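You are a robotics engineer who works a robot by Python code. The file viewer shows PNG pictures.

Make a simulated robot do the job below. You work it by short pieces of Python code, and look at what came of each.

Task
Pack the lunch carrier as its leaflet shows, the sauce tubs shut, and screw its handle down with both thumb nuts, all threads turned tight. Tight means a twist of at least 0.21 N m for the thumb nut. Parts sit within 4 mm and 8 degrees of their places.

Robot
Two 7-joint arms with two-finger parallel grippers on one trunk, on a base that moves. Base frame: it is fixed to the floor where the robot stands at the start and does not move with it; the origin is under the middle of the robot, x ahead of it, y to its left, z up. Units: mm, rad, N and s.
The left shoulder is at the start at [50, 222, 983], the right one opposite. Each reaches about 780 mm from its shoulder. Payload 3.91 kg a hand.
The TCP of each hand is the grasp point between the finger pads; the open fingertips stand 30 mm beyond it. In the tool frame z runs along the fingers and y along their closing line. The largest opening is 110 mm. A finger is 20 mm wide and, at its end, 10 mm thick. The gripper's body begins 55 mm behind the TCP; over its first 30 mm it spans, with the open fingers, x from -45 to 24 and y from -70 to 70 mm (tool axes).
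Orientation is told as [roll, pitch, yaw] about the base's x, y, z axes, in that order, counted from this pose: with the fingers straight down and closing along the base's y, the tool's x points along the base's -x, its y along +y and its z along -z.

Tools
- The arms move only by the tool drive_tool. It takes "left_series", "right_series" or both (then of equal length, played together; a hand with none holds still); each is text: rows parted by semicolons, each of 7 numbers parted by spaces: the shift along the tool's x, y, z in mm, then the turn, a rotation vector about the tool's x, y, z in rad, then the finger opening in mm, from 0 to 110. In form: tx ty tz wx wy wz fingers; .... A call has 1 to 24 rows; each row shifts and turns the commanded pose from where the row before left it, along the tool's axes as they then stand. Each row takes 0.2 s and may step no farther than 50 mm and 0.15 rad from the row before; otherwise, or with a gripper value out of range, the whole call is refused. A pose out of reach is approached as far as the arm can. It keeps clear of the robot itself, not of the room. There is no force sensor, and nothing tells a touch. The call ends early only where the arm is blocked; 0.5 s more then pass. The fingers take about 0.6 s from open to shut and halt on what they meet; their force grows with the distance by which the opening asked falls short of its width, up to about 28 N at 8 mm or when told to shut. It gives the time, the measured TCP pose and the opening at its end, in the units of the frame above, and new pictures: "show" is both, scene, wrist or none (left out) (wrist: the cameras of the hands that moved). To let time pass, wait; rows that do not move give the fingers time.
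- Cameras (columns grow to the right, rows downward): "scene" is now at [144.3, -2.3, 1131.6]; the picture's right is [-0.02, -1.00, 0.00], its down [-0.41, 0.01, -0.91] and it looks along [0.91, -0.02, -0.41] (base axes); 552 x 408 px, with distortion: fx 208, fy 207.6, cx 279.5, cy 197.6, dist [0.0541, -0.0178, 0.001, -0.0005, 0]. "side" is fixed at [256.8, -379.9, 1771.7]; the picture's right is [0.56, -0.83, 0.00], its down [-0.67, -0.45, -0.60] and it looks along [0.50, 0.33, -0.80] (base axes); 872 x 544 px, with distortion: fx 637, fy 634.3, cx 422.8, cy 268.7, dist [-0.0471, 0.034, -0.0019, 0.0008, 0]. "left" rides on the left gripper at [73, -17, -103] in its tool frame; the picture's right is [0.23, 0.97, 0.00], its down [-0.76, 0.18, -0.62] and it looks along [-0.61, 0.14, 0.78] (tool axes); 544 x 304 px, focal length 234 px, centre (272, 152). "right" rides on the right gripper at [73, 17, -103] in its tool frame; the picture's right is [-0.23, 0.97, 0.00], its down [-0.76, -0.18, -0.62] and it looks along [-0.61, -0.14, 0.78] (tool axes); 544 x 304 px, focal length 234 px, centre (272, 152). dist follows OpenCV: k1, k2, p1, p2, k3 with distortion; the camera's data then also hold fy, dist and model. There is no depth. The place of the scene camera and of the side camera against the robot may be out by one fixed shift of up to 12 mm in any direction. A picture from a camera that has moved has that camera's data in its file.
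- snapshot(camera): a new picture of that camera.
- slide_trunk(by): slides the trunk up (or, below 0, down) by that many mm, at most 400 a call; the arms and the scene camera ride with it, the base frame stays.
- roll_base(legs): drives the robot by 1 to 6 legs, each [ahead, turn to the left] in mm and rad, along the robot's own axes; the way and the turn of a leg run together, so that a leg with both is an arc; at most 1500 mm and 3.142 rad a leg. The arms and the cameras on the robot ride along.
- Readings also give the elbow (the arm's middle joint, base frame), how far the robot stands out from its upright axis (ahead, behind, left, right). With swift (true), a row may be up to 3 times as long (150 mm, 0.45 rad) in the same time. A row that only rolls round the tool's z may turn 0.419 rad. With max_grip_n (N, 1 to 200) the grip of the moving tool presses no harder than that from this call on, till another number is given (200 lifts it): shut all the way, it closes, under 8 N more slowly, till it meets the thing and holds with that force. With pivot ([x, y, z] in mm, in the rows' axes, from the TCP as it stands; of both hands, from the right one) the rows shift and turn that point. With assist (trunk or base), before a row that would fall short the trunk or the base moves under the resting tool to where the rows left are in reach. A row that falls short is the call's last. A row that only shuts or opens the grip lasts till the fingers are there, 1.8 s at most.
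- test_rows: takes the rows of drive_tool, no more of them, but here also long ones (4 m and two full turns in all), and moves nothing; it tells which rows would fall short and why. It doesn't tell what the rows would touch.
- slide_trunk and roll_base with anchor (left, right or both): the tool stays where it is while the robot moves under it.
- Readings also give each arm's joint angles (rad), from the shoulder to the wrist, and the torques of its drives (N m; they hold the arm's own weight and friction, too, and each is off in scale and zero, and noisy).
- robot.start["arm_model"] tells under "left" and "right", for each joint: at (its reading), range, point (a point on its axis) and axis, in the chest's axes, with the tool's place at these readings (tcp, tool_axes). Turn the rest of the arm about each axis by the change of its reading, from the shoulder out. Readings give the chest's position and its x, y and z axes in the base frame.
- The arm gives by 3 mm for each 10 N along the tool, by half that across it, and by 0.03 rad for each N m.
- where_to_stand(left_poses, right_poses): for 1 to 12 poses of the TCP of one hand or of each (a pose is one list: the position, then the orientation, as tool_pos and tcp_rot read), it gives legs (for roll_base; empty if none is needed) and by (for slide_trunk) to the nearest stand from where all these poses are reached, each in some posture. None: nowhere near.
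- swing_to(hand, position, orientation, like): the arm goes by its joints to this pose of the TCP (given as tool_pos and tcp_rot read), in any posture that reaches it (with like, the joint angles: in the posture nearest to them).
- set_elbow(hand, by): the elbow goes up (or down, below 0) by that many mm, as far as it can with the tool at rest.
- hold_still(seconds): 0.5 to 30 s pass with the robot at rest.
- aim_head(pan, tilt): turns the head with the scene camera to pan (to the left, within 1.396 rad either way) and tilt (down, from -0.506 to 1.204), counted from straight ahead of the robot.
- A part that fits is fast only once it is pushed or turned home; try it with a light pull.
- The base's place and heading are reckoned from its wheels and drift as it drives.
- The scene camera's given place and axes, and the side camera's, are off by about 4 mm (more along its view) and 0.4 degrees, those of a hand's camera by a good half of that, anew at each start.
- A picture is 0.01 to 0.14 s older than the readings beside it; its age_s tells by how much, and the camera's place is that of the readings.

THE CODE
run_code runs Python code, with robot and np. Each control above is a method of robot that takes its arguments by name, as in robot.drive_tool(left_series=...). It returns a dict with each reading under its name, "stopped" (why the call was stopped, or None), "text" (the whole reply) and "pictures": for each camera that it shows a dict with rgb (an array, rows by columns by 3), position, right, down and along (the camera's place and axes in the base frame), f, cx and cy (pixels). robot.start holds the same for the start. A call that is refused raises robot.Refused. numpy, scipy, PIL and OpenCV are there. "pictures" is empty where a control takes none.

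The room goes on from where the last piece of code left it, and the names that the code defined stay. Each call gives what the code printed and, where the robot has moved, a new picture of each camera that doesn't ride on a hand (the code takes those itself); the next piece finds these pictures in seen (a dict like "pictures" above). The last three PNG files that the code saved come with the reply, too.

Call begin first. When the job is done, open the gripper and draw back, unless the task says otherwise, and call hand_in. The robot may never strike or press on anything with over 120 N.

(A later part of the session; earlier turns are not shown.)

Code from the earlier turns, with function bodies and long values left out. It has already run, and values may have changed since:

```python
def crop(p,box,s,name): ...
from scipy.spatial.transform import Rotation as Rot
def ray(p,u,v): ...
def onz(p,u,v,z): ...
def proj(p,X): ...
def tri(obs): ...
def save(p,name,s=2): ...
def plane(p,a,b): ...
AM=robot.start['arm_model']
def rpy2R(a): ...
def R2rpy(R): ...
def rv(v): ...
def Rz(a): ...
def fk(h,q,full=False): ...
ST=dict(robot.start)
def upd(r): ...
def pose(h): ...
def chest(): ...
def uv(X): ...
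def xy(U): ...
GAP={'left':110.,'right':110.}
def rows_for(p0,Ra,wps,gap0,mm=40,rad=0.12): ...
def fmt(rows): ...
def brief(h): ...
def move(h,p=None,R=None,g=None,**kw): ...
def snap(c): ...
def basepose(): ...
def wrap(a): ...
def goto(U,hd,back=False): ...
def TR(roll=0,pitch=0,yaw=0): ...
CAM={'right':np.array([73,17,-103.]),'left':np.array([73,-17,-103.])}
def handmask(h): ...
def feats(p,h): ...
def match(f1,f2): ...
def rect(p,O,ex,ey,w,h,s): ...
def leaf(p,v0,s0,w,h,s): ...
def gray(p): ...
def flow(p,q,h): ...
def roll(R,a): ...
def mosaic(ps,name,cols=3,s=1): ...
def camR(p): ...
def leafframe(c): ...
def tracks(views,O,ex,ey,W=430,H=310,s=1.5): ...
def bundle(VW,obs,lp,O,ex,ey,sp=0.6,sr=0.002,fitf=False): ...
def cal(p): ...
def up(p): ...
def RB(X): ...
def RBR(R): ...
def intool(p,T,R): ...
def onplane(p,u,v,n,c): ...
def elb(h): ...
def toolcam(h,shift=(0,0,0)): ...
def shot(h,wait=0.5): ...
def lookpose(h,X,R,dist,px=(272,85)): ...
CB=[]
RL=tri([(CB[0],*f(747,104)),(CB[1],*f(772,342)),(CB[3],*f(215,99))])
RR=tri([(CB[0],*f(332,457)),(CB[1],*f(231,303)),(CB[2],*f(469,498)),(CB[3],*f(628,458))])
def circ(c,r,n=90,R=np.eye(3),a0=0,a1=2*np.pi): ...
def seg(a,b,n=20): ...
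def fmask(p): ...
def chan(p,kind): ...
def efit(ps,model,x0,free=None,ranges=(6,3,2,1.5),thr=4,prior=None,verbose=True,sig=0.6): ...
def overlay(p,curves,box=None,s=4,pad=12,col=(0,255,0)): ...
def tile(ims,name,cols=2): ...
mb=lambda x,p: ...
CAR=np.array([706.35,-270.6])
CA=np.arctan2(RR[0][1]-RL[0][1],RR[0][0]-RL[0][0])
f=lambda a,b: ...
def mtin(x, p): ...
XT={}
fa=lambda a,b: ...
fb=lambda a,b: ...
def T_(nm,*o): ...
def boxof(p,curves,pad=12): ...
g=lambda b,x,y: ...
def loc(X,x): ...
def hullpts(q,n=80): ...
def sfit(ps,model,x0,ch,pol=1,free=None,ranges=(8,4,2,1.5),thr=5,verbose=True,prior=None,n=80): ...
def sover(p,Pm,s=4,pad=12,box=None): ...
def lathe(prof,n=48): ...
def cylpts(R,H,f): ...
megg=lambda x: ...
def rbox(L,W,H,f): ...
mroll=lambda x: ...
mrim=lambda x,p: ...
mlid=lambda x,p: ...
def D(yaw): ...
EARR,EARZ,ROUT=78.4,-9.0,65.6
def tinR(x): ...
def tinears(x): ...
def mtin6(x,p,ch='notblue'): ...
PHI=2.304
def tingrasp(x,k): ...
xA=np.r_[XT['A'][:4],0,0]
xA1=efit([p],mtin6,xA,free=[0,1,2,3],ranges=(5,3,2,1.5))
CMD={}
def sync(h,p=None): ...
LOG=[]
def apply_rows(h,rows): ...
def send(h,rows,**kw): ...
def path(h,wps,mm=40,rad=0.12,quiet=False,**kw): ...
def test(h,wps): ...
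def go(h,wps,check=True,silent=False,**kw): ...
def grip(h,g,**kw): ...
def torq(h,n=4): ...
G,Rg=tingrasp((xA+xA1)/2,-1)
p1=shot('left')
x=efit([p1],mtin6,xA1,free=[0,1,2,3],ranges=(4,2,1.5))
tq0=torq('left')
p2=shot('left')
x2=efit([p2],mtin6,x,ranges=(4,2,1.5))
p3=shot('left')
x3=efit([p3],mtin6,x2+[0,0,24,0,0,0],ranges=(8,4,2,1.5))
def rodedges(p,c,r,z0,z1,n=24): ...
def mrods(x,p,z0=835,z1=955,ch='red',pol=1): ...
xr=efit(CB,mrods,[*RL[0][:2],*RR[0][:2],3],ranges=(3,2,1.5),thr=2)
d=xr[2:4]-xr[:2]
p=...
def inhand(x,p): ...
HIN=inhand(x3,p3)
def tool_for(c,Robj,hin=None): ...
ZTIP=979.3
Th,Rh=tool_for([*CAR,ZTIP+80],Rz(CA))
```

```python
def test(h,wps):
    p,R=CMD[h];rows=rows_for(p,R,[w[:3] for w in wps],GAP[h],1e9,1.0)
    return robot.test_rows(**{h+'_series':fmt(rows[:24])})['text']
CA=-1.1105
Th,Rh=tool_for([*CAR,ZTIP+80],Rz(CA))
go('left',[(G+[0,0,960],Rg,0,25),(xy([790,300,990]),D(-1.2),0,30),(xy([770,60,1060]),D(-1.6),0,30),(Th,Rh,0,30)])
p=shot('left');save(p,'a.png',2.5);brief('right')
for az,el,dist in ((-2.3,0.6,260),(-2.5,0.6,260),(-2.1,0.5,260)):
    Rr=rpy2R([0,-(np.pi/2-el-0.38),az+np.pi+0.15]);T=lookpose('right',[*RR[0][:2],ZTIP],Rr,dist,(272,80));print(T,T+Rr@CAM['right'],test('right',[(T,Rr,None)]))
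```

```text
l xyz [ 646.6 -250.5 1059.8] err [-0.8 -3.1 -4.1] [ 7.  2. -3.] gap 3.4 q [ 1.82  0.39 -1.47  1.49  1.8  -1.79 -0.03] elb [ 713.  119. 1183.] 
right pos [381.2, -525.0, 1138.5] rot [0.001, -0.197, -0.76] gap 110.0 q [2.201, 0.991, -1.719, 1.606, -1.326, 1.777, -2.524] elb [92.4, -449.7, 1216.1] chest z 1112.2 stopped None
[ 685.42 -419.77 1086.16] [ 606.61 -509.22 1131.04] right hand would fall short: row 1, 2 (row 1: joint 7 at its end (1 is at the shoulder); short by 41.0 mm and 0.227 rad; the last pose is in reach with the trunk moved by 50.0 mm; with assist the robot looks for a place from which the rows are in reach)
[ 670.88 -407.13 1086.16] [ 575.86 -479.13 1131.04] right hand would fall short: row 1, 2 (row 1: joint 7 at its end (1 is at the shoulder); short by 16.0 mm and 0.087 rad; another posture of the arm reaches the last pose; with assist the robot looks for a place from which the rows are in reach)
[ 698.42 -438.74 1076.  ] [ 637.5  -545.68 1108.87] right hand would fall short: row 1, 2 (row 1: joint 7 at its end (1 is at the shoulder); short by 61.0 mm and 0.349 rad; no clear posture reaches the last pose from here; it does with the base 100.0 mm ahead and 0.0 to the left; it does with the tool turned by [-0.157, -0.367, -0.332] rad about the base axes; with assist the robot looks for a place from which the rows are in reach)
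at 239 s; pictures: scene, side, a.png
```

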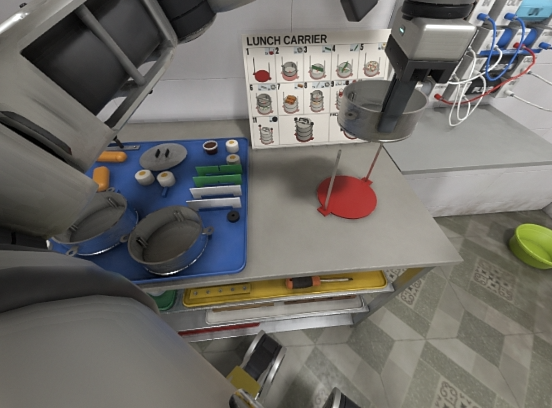

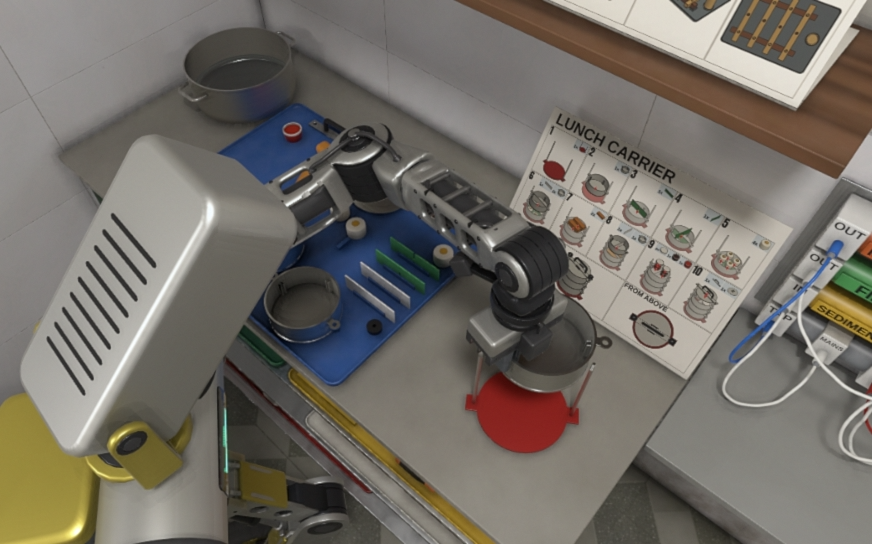

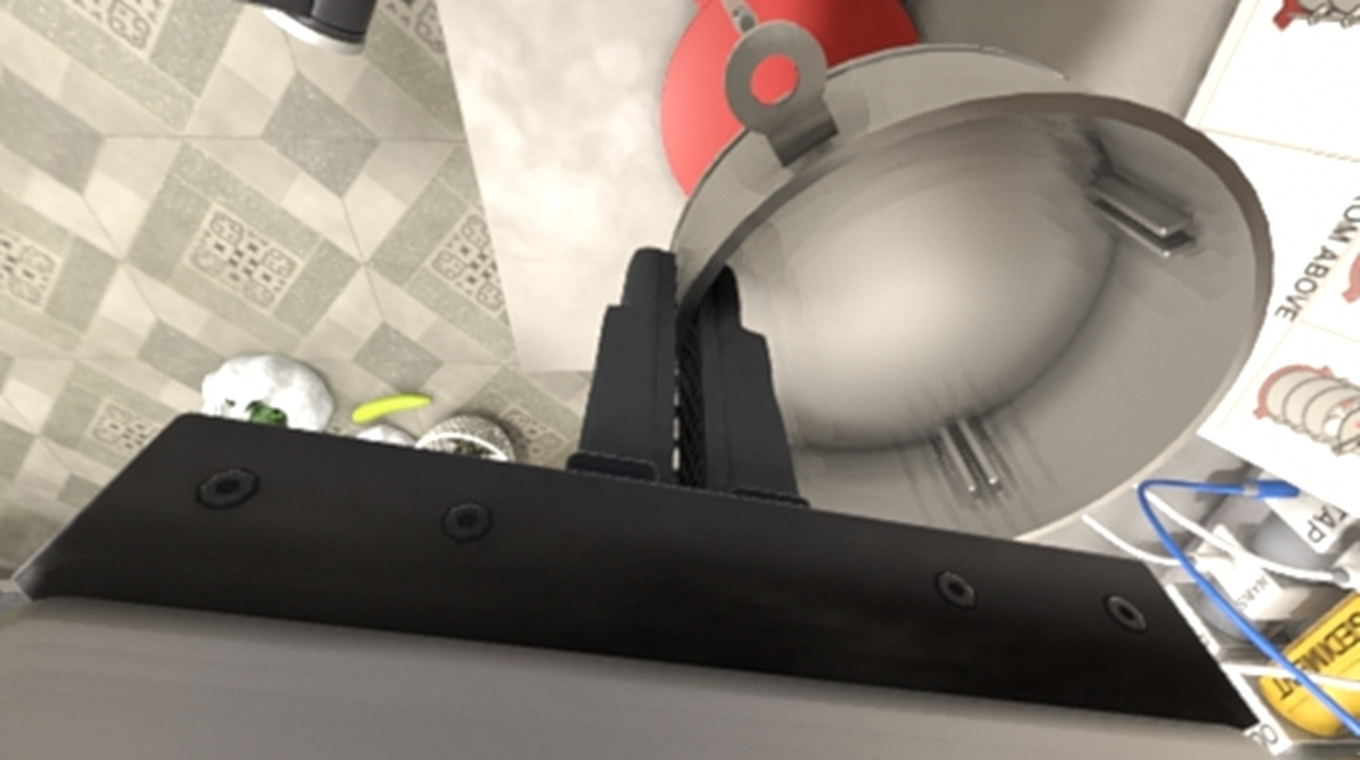

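```python
def aim(h,X,az,el,dist,rho,px=(272,75)):
    """camera at azimuth az / elevation el from X; rho=0: camera on top (upright picture), pi: camera underneath"""
    tc=toolcam(h);o,d=ray(tc,*px);e=np.array([1.,0,0]);e=e-d*(d@e);e/=np.linalg.norm(e);A=np.c_[d,e,np.cross(d,e)]
    w=-np.array([np.cos(el)*np.cos(az),np.cos(el)*np.sin(az),np.sin(el)]);u_=np.array([0,0,1.])-w*w[2];u_/=np.linalg.norm(u_);u_=rv(w*rho)@u_
    R=np.c_[w,u_,np.cross(w,u_)]@A.T;return np.array(X,float)-w*dist-R@o,R
def ik(h,T,R,q0,it=150):
    c0,cR=chest();Tt=cR.T@(np.array(T)-c0);Rt=cR.T@R;q=np.array(q0,float);lo,hi=np.array(AM[h]['range']).T
    for i in range(it):
        Tf,Rf,pts,axs=fk(h,q,True);e=np.r_[(Tt-Tf)/300,Rot.from_matrix(Rt@Rf.T).as_rotvec()]
        if np.linalg.norm(e)<1e-4: break
        J=np.vstack([np.cross(axs,Tf-pts).T/300,axs.T]);dq=J.T@np.linalg.solve(J@J.T+0.003*np.eye(6),e);q=np.clip(q+dq*min(1,0.2/abs(dq).max()),lo+0.02,hi-0.02)
    return q,np.linalg.norm(e),c0+cR@pts[3]
CMD['right']=pose('right')
for az in (-2.0,-2.3):
  for rho in (0,0.8,1.6,2.4,-0.8,-1.6,-2.4):
    T,Rr=aim('right',[*RR[0][:2],ZTIP],az,0.55,250,rho)
    print(az,rho,T.round(),(T+30*Rr[:,2]).round(),test('right',[(T,Rr,None)])[:110])
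```

```text
-2.0 0 [ 679. -455. 1019.] [ 693. -429. 1013.] right hand would fall short: row 2 (row 2: joint 6 at its end (1 is at the shoulder); short by 112.0 mm and 0.
-2.0 0.8 [ 663. -438. 1033.] [ 682. -417. 1023.] every row is in reach
-2.0 1.6 [ 667. -424. 1057.] [ 685. -407. 1040.] right hand would fall short: row 2, 3, 4 (row 2: joint 7 at its end (1 is at the shoulder); short by 77.0 mm a
-2.0 2.4 [ 687. -421. 1074.] [ 700. -406. 1052.] right hand would fall short: row 1, 2, 3 (row 1: joint 7 at its end (1 is at the shoulder); short by 23.0 mm a
-2.0 -0.8 [ 704. -464. 1022.] [ 711. -436. 1015.] right hand would fall short: row 2 (row 2: joint 6 at its end (1 is at the shoulder); short by 150.0 mm and 0.
-2.0 -1.6 [ 724. -461. 1041.] [ 725. -434. 1028.] right hand would fall short: row 2 (row 2: joint 7 at its end (1 is at the shoulder); short by 165.0 mm and 0.
-2.0 -2.4 [ 726. -446. 1063.] [ 727. -423. 1044.] right hand would fall short: row 1, 2 (row 1: joint 7 at its end (1 is at the shoulder); short by 28.0 mm and 
-2.3 0 [ 648. -431. 1019.] [ 669. -411. 1013.] every row is in reach
-2.3 0.8 [ 638. -410. 1033.] [ 663. -396. 1023.] every row is in reach
-2.3 1.6 [ 646. -398. 1057.] [ 668. -388. 1040.] right hand would fall short: row 1, 2, 3 (row 1: joint 7 at its end (1 is at the shoulder); short by 11.0 mm a
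-2.3 2.4 [ 666. -401. 1074.] [ 682. -390. 1052.] right hand would fall short: row 2, 3 (row 2: joint 7 at its end (1 is at the shoulder); short by 106.0 mm and
-2.3 -0.8 [ 669. -448. 1022.] [ 684. -423. 1015.] right hand would fall short: row 2 (row 2: the arm is stretched; short by 39.0 mm and 0.175 rad; no clear post
-2.3 -1.6 [ 689. -450. 1041.] [ 698. -425. 1028.] right hand would fall short: row 2 (row 2: joint 7 at its end (1 is at the shoulder); short by 83.0 mm and 0.2
-2.3 -2.4 [ 695. -437. 1063.] [ 703. -415. 1044.] right hand would fall short: row 2 (row 2: joint 7 at its end (1 is at the shoulder); short by 149.0 mm and 0.
at 239 s; pictures: scene, side
```

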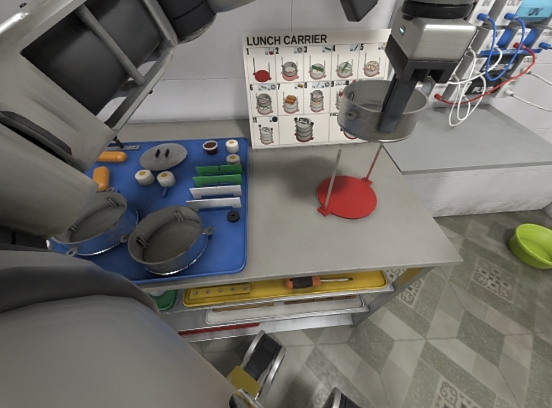

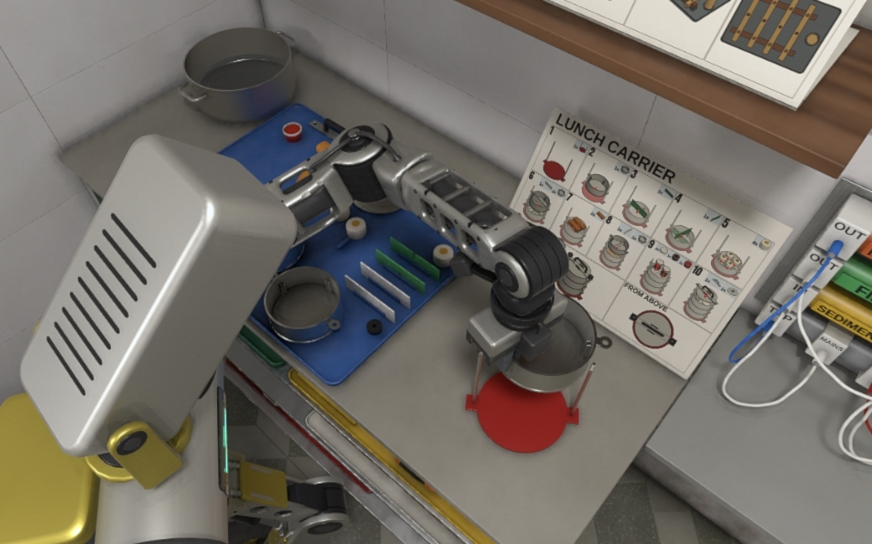

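```python
def resync(h,n=1):
    p=shot(h);CMD[h]=(p['T'].copy(),p['R'].copy());return p
T,Rr=aim('right',[*RR[0][:2],ZTIP],-2.05,0.55,250,0.7)
Rm=Rot.from_matrix([CMD['right'][1],Rr]).mean().as_matrix()
go('right',[([520,-560,1090],Rm,110),(T-60*Rr[:,2],Rr,110),(T,Rr,110)],mm=30)
resync('left')
Th,Rh=tool_for([*CAR,ZTIP+9+14],Rz(CA))
go('left',[(Th+[0,0,55],Rh,0,20),(Th,Rh,0,12)])
pl_=shot('left');pr_=shot('right',0);print(pl_['T']-Th,Rot.from_matrix(pl_['R']@Rh.T).as_rotvec()*1000)
def heldx(p,hin=None):
    t,Rr=hin or HIN;R=p['R']@Rr;yaw=np.arctan2(R[1,0],R[0,0]);w=Rot.from_matrix(R@Rz(-yaw)).as_rotvec();return np.r_[p['T']+p['R']@t,yaw,w[:2]]
xh=heldx(pl_);print(xh)
ROD=[np.r_[CAR+s*78.4*np.array([np.cos(CA),np.sin(CA)]),ZTIP] for s in(1,-1)]
tile([overlay(pl_,mtin6(xh,0)[3:]+[circ(ROD[1],3,16)],box=(270,0,360,70),s=9),overlay(pr_,mtin6(xh,0)[:3]+[circ(ROD[0],3,16)],box=(200,0,400,160),s=5)],'a.png');save(pr_['rgb'],'b.png',2.5)
```

```text
Traceback (most recent call last):
  File "code39", line 6, in <module>
    go('right',[([520,-560,1090],Rm,110),(T-60*Rr[:,2],Rr,110),(T,Rr,110)],mm=30)
    ~~^^^^^^^^^^^^^^^^^^^^^^^^^^^^^^^^^^^^^^^^^^^^^^^^^^^^^^^^^^^^^^^^^^^^^^^^^^^
  File "code35", line 30, in go
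    if not t.startswith('every'): raise RuntimeError('NOT MOVED: '+t)
                                  ^^^^^^^^^^^^^^^^^^^^^^^^^^^^^^^^^^^
RuntimeError: NOT MOVED: right hand would fall short: row 2, 3, 4 (row 2: joint 6 at its end (1 is at the shoulder); short by 28.0 mm and 0.227 rad; another posture of the arm reaches the last pose; with assist the robot looks for a place from which the rows are in reach)
at 239 s; pictures: scene, side
```

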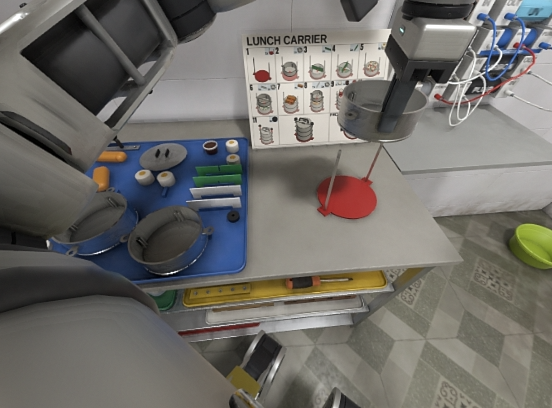

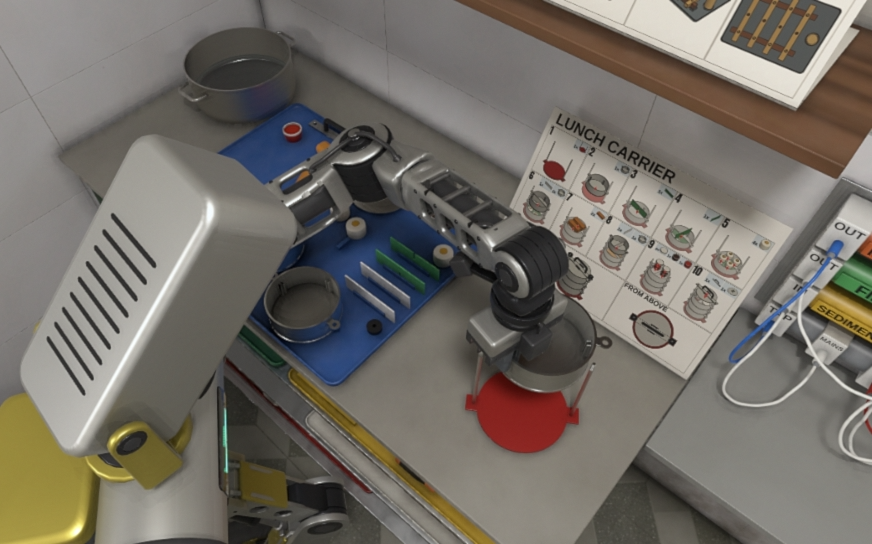

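```python
ok=None
for az,rho in ((-2.15,0.7),(-2.25,0.6),(-2.35,0.5),(-2.45,0.4)):
    T,Rr=aim('right',[*RR[0][:2],ZTIP],az,0.55,250,rho)
    wp=[(T+[-70,-40,20],Rr,110),(T,Rr,110)];t=test('right',wp);print(az,rho,T,t[:100])
    if t.startswith('every'): ok=wp;break
go('right',ok,mm=30)
resync('left')
Th,Rh=tool_for([*CAR,ZTIP+9+14],Rz(CA))
go('left',[(Th+[0,0,55],Rh,0,20),(Th,Rh,0,12)])
pl_=shot('left');pr_=shot('right',0);print(pl_['T']-Th,Rot.from_matrix(pl_['R']@Rh.T).as_rotvec()*1000)
def heldx(p,hin=None):
    t,Rr=hin or HIN;R=p['R']@Rr;yaw=np.arctan2(R[1,0],R[0,0]);w=Rot.from_matrix(R@Rz(-yaw)).as_rotvec();return np.r_[p['T']+p['R']@t,yaw,w[:2]]
xh=heldx(pl_);print(xh)
ROD=[np.r_[CAR+s*78.4*np.array([np.cos(CA),np.sin(CA)]),ZTIP] for s in(1,-1)]
tile([overlay(pl_,mtin6(xh,0)[3:]+[circ(ROD[1],3,16)],box=(270,0,360,70),s=9),overlay(pr_,mtin6(xh,0)[:3]+[circ(ROD[0],3,16)],box=(200,0,400,160),s=5)],'a.png');save(pr_['rgb'],'b.png',2.5)
```

```text
-2.15 0.7 [ 650.24 -427.16 1030.91] every row is in reach
r xyz [ 650.3 -427.5 1032. ] err [ 0.1 -0.3  1.1] [-6.  1. -0.] gap 110.0 q [ 1.61  0.58 -1.72  1.15 -0.25  0.9  -0.85] elb [ 297. -430. 1119.] 
l xyz [ 647.  -246.1 1006.3] err [-0.4  1.3 -0.6] [ 0. -2.  4.] gap 3.4 q [ 1.73  0.43 -1.52  1.59  1.72 -1.69  0.01] elb [ 721.  125. 1161.] 
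[-0.51  1.93  0.21] [-1.24 -1.5   5.57]
[ 705.97 -268.35 1002.63   -1.1    -0.     -0.  ]
at 248 s; pictures: scene, side, a.png, b.png
```

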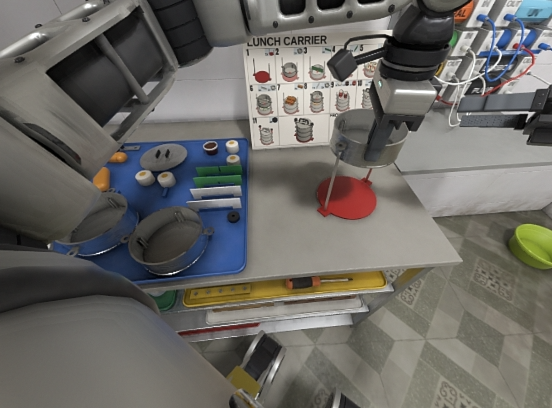

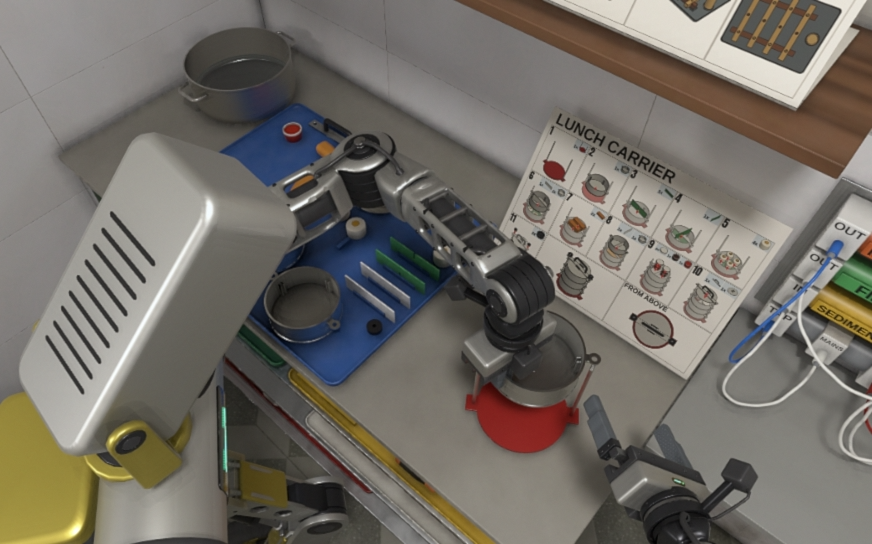

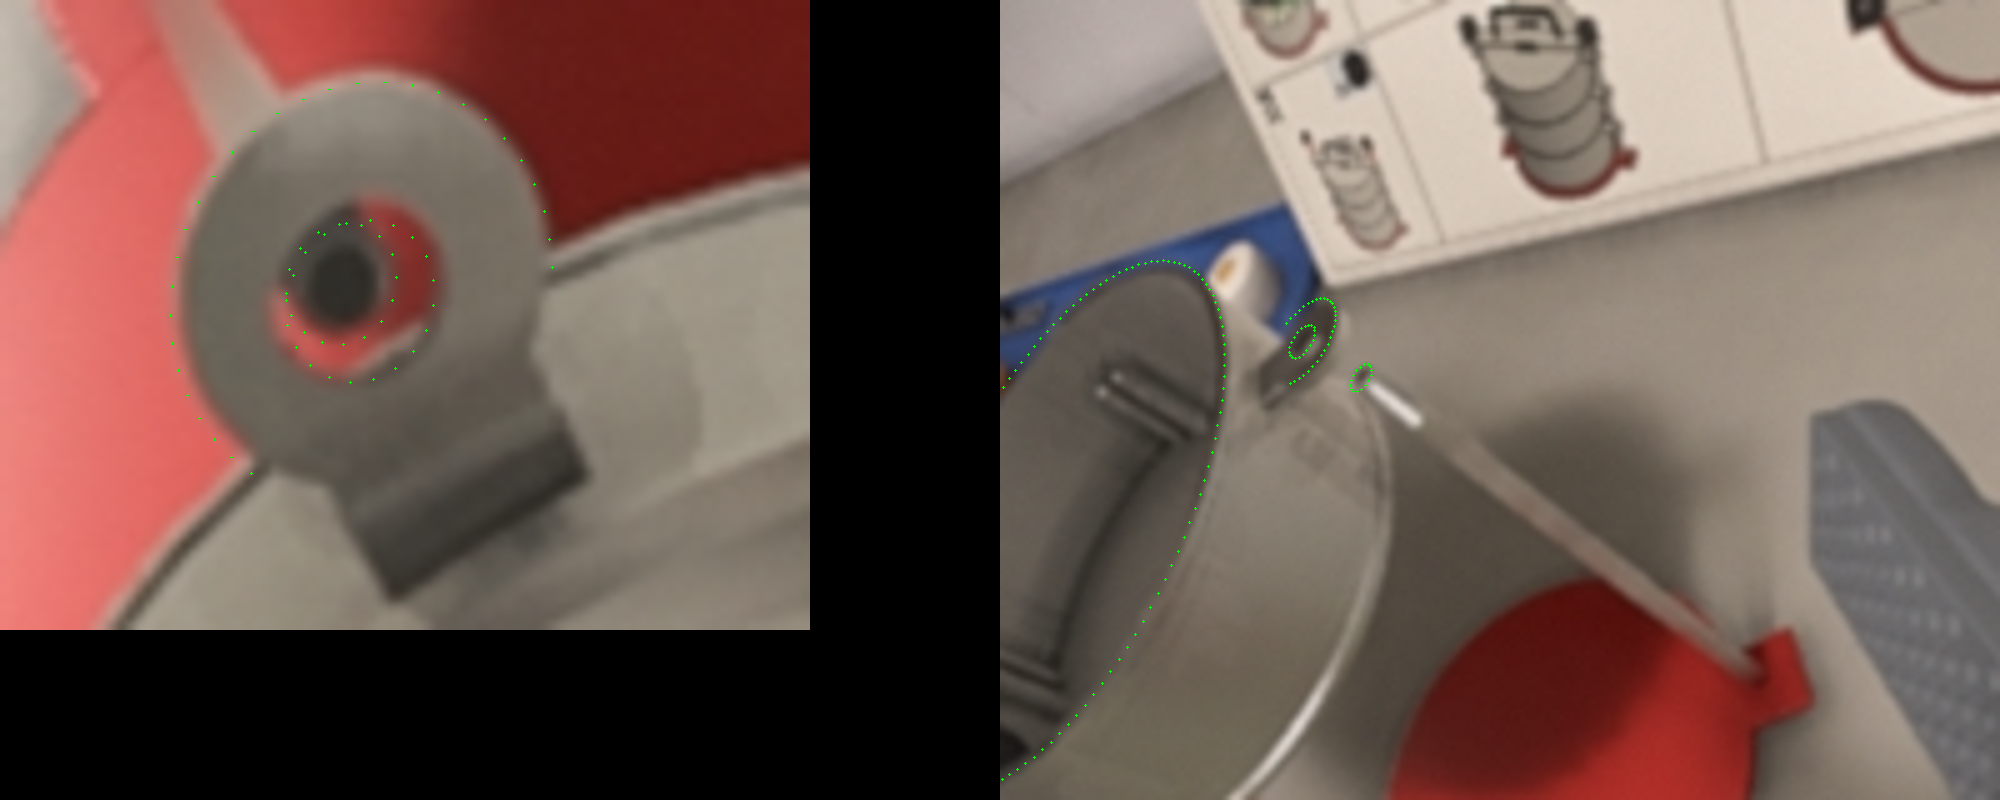

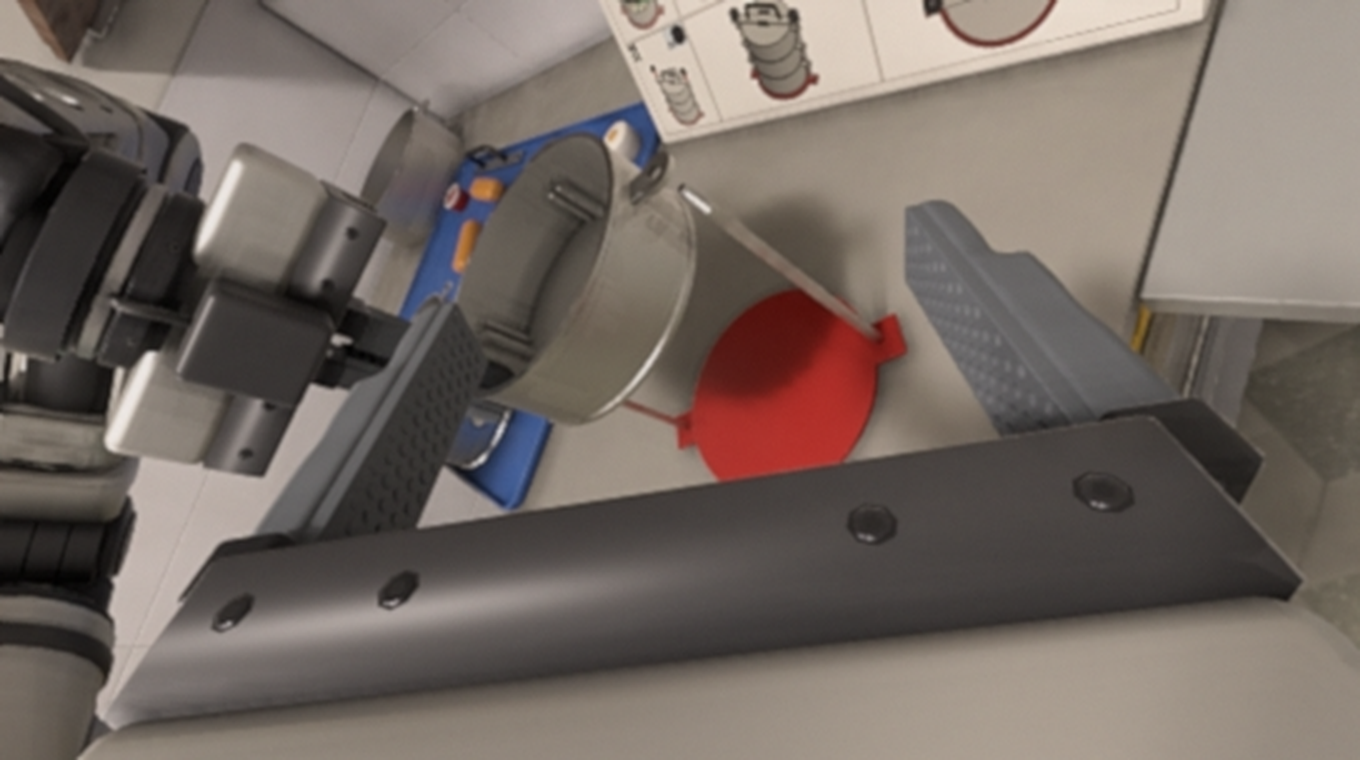

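```python
def mtinH(x,p):
    x=np.array(x,float);R=tinR(x);out=[(*circ(x[:3],ROUT-0.2,140,R),'gray',0)]
    for c,a in zip(tinears(x),(0,np.pi)):
        if np.linalg.norm((c-p['position'])[:2])<60:
            out+=[(*circ(c,3.8,20,R),'red',1),(*circ(c,9.1,40,R,a0=a-2.0,a1=a+2.0),'red',-1)]
        elif p['hand']=='right' and np.linalg.norm(c-p['position'])<290: out+=[(*circ(c,9.3,24,R,a0=a-1.2,a1=a+1.8),'gray',0)]
    return out
xf=efit([pl_],mtinH,xh,ranges=(3,2,1.5),prior=[3,3,3,.03,.03,.03]);print(xf-xh,(xf-xh)[3:]*1000)
print(tinears(xf),tinears(xh))
print('rod near',onz(pl_,338/9-0.5+270,283/9-0.5,ZTIP),ROD[1])
print('rod far',onz(pr_,364/5-0.5+200,378/5-0.5,ZTIP),ROD[0])
xf2=efit([pr_],mtinH,xf,free=[0,1,2],ranges=(3,2,1.5),prior=[3,3,3,.03,.03,.03]);print(xf2-xf)
HIN=inhand(xf,pl_)
def correct(h,Tt,Rt,p,gain=1.0,g=None,mm=10,extra=(0,0,0)):
    """shift the commanded pose by what the measured one (in picture p) lacks"""
    dT=(np.array(Tt)-p['T'])*gain;dR=rv(gain*Rot.from_matrix(Rt@p['R'].T).as_rotvec())
    return go(h,[(CMD[h][0]+dT+extra,dR@CMD[h][1],g,mm)],check=False,silent=True)
Th,Rh=tool_for([*CAR,ZTIP+9+8],Rz(CA));p=pl_
for i in range(3):
    correct('left',Th,Rh,p,gain=1 if i==0 else 0.7);p=shot('left');xh=heldx(p);print([ (e-r_).round(2) for e,r_ in zip(tinears(xh),ROD)],Rot.from_matrix(p['R']@Rh.T).as_rotvec()*1000)
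pl_=p;pr_=shot('right',0)
tile([overlay(pl_,mtin6(xh,0)[3:]+[circ(ROD[1],2,16)],box=(270,0,360,70),s=9),overlay(pr_,mtin6(xh,0)[:3]+[circ(ROD[0],2,12)],box=(230,45,310,105),s=11)],'a.png')
```

```text
fit [705.482, -268.175, 1002.932, -1.112, 0.001, -0.001] n 120 med|r| 0.23 inl 0.80
[-0.49  0.17  0.3  -0.01  0.    0.  ] [-7.15  2.49  0.37]
[array([ 740.21, -338.46,  993.88]), array([ 670.78, -197.87,  993.98])] [array([ 741.2 , -338.41,  993.77]), array([ 670.77, -198.32,  993.49])]
rod near [ 671.34 -200.22  979.3 ] [ 671.52 -200.36  979.3 ]
rod far [ 740.97 -341.84  979.3 ] [ 741.18 -340.84  979.3 ]
fit [710.051, -262.127, 998.239, -1.112, 0.001, -0.001] n 114 med|r| 0.24 inl 0.78
[ 4.57  6.05 -4.69  0.    0.    0.  ]
[array([-0.6 , -1.41,  7.57]), array([-0.19, -1.21,  7.73])] [ 1.66 -1.07 -2.93]
[array([-0.14, -0.38,  8.19]), array([ 0.28, -0.17,  8.  ])] [ 0.02 -2.84 -3.01]
[array([-0.14, -0.36,  8.17]), array([ 0.27, -0.16,  8.  ])] [ 0.14 -2.73 -2.95]
at 251 s; pictures: scene, side, a.png
```

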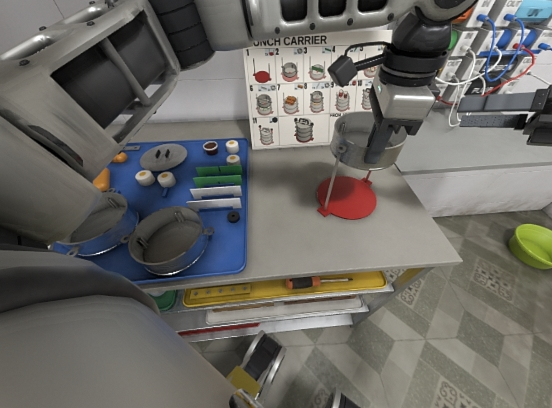

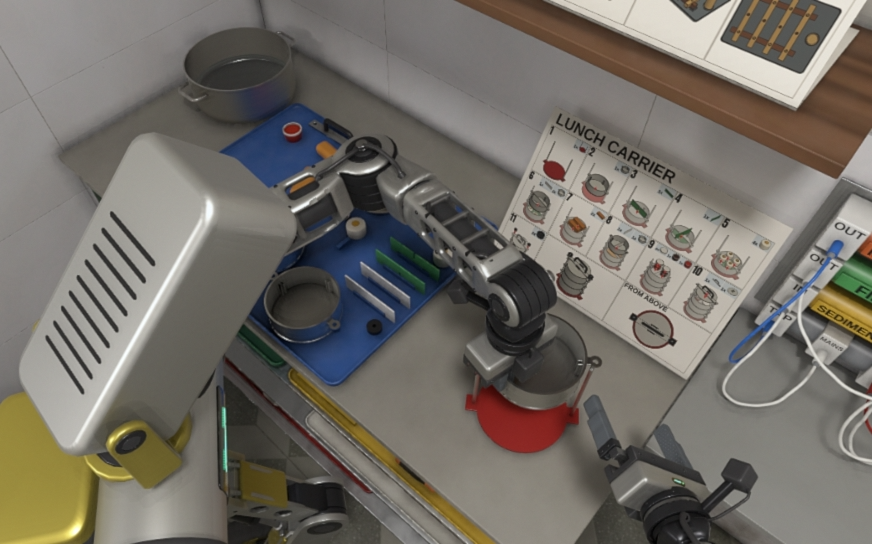

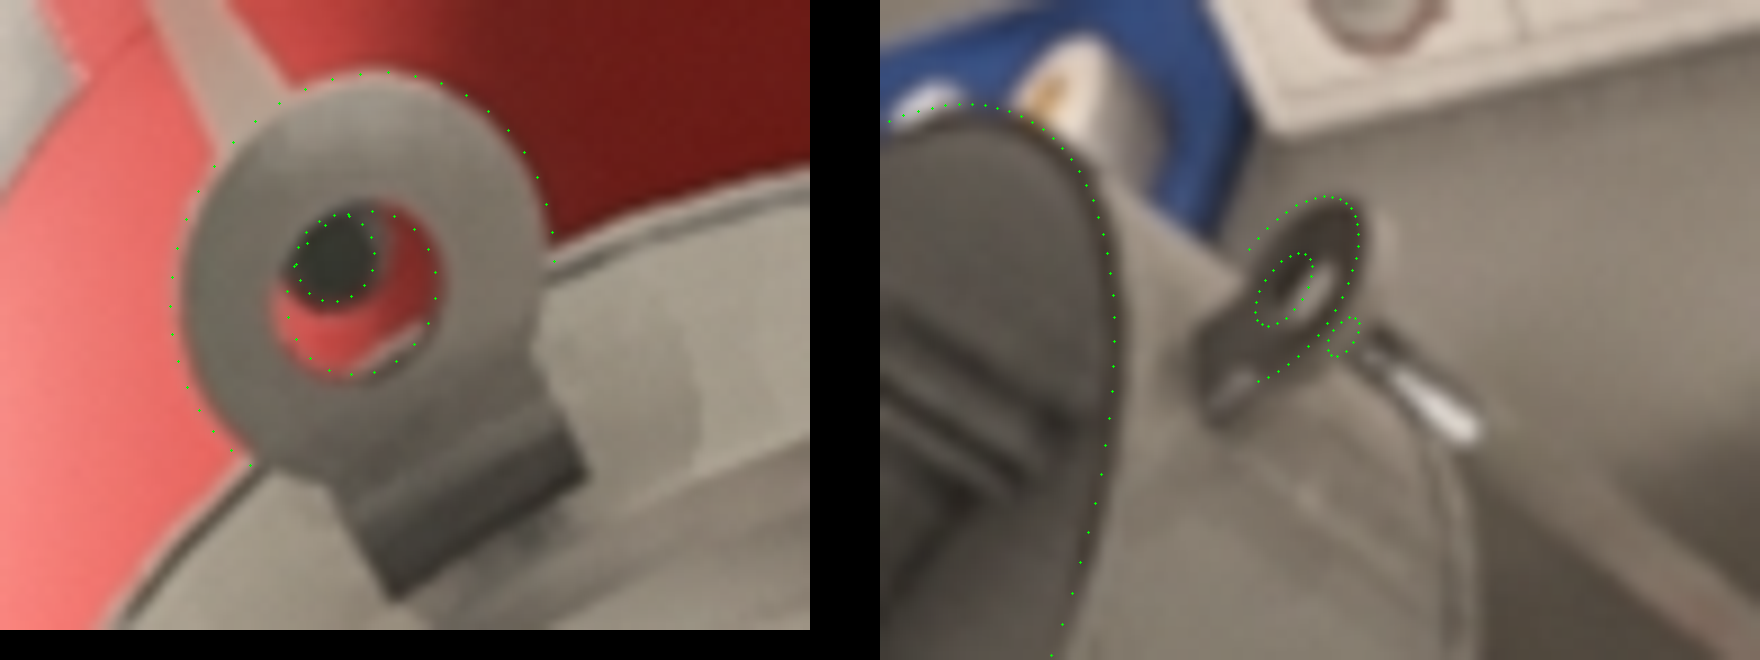

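```python
def step(h,d,mm=2,**kw): return go(h,[(CMD[h][0]+np.array(d,float),None,None,mm)],check=False,silent=True,**kw)
def rel(p): 
    xh=heldx(p);return np.array([e-r_ for e,r_ in zip(tinears(xh),ROD)])
ims=[];ref=pl_
def tinmoved(p,ref):
    """shift of the held tin in the hand picture, by a refit"""
    a=efit([p],mtinH,heldx(p),ranges=(3,1.5),prior=[3,3,3,.03,.03,.03],verbose=False);return np.array(tinears(a))-np.array(tinears(heldx(p)))
for i in range(7):
    e=rel(p).mean(0);step('left',[-0.5*e[0],-0.5*e[1],-2]);p=shot('left');m=tinmoved(p,ref)
    print(rel(p).ravel(),'cmd-meas',(CMD['left'][0]-p['T']).round(1),'moved',m.ravel().round(1),ST['left_joint torques'][:4])
    if i in(1,3,6): ims+=[overlay(p,[circ(ROD[1],2,8)],box=(285,5,335,55),s=9),overlay(shot('right',0),[circ(ROD[0],2,4)],box=(245,55,295,105),s=9)]
    if abs(m[:,2]).max()>1.5: break
tile(ims,'a.png',4)
```

```text
[0.13 0.41 6.05 0.59 0.64 6.08] cmd-meas [ 0.2 -1.6  0.1] moved [ 0.  -0.   0.1 -0.  -0.   0.1] [14.9, 0.16, 6.43, -0.95]
[-0.42 -0.08  3.86 -0.03  0.11  4.25] cmd-meas [ 0.6 -1.3  0. ] moved [ 0.1  0.   0.  -0.  -0.  -0. ] [14.94, -0.05, 6.49, -0.56]
[-0.06 -0.42  2.19  0.25 -0.26  2.26] cmd-meas [ 0.4 -1.  -0.1] moved [ 0.   0.  -0.2  0.  -0.   0. ] [15.06, 0.19, 6.4, -0.6]
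[-0.49 -0.04 -0.07 -0.17  0.12 -0.13] cmd-meas [ 0.8 -1.2  0.3] moved [ 0.1 -0.1 -0.2  0.2 -0.1 -0.3] [14.93, -0.08, 6.48, -0.57]
[-0.48 -0.04 -2.2  -0.23  0.08 -1.86] cmd-meas [ 1.  -1.1  0.1] moved [-0.3 -0.1  0.   0.2  0.2  0.1] [15.12, 0.07, 6.34, -0.43]
[ 0.44 -0.79 -3.47  1.   -0.51 -3.52] cmd-meas [ 0.1 -0.6 -0.3] moved [-0.1 -0.1 -0.2  0.2  0.  -0.2] [14.68, 0.21, 6.06, -0.84]
[ 0.07  0.5  -6.24  0.34  0.63 -5.91] cmd-meas [ 0.3 -1.4  0.2] moved [ 0.2 -0.1 -0.3  0.3 -0.  -0.4] [14.99, -0.35, 6.33, -0.58]
at 259 s; pictures: scene, side, a.png
```

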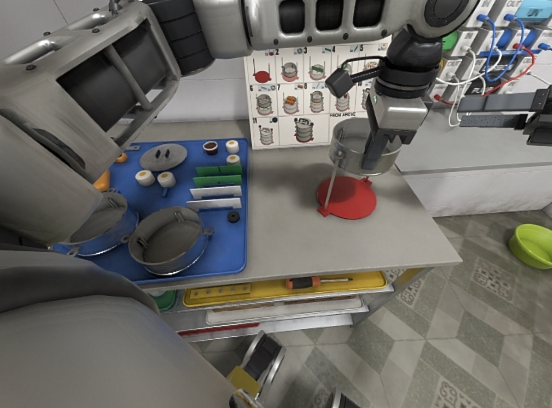

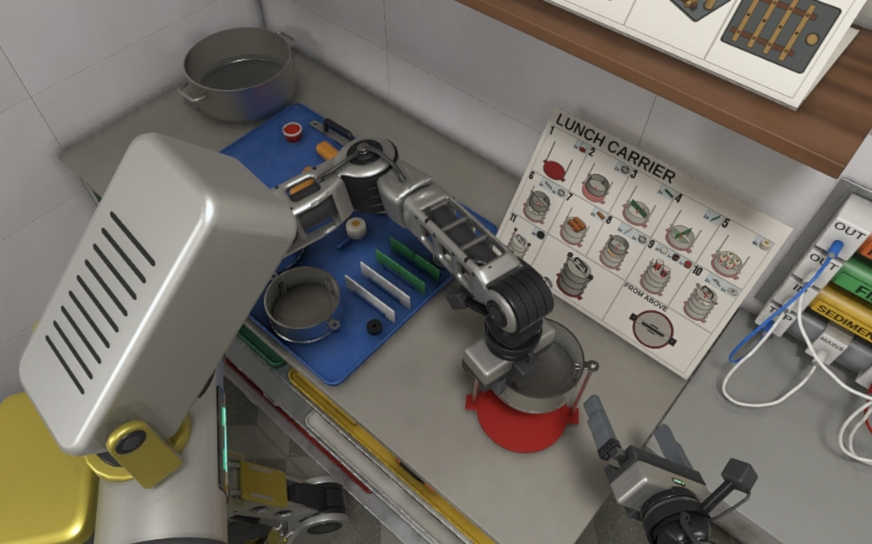

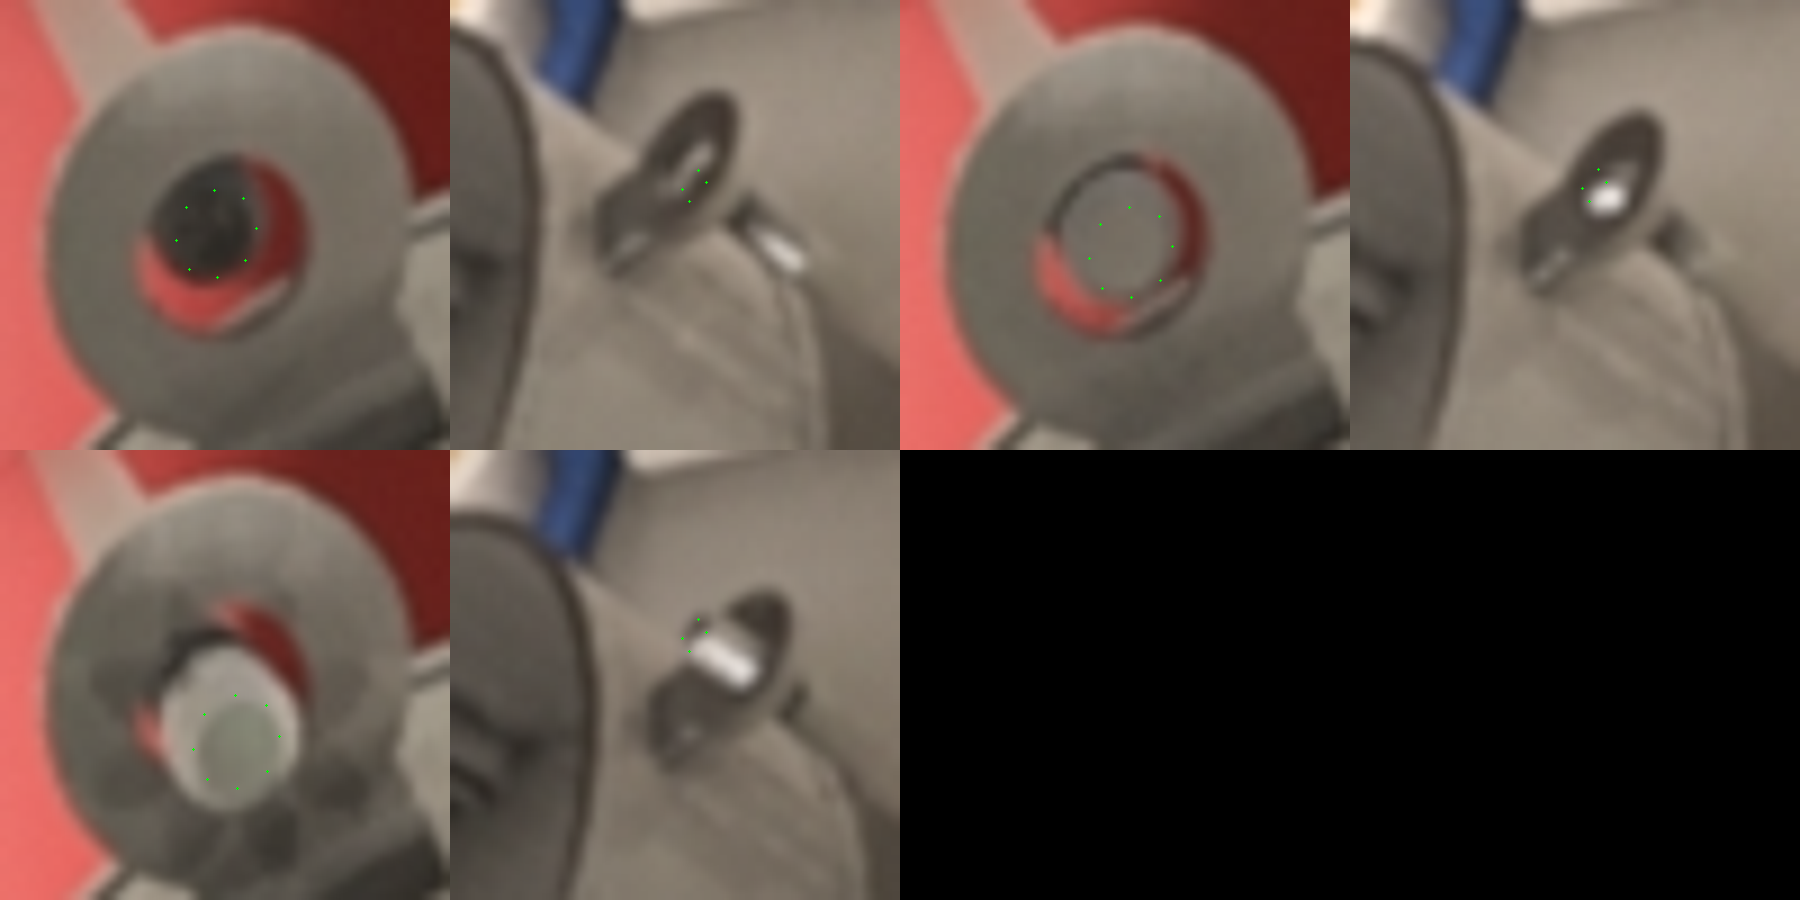

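```python
def slide_down(zrim,stepmm=15):
    global p
    while True:
        xh=heldx(p);dz=max(-stepmm,zrim-xh[2])
        if dz>-0.8: break
        Th,Rh=tool_for([*CAR,xh[2]],Rz(CA))
        correct('left',Th,Rh,p,gain=0.5,mm=4,extra=(0,0,dz));p=shot('left')
        print(rel(p).ravel(),'rim %.1f'%heldx(p)[2],'cmd-meas',(CMD['left'][0]-p['T']).round(1),ST['left_joint torques'])
slide_down(868)
pr_=shot('right',0);save(p,'a.png',2);save(pr_,'b.png',2.5)
```

```text
[  0.65   1.54 -21.02   0.28   1.35 -20.82] rim 967.4 cmd-meas [-0.1 -2.4 -0.3] [15.33, -0.71, 6.32, -0.48, -0.03, -0.04, 0.05]
[ -0.24  -0.11 -36.38  -0.75  -0.37 -36.46] rim 951.9 cmd-meas [ 0.7 -1.3  0.2] [15.16, -0.28, 6.35, -0.34, -0.03, -0.07, 0.02]
[ -0.12  -0.74 -52.14  -0.69  -1.02 -52.28] rim 936.1 cmd-meas [ 0.9 -0.4  1. ] [15.1, -0.21, 6.43, -0.3, -0.03, -0.06, 0.0]
[  0.35   0.48 -66.44   1.23   0.92 -67.04] rim 921.6 cmd-meas [-0.2 -2.1  0.7] [15.19, -0.25, 6.46, -0.12, -0.04, -0.03, 0.02]
[ -0.07  -0.76 -81.7    0.04  -0.71 -81.19] rim 906.9 cmd-meas [ 0.2 -0.8  0.3] [15.55, 0.07, 6.35, -0.04, -0.04, -0.07, 0.03]
[  0.52  -0.08 -96.62   0.62  -0.03 -96.15] rim 891.9 cmd-meas [-0.4 -1.1  0.2] [15.27, -0.2, 6.41, 0.06, -0.02, -0.05, 0.03]
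[  -0.29    0.14 -112.09   -0.22    0.18 -111.77] rim 876.4 cmd-meas [ 0.2 -1.3  0.8] [15.3, 0.05, 6.43, 0.22, -0.02, -0.06, 0.03]
[   0.24   -0.15 -119.52    0.29   -0.12 -119.78] rim 868.7 cmd-meas [-0.3 -1.1 -0. ] [15.18, -0.68, 6.29, 0.38, -0.02, -0.05, 0.04]
at 272 s; pictures: scene, side, a.png, b.png
```

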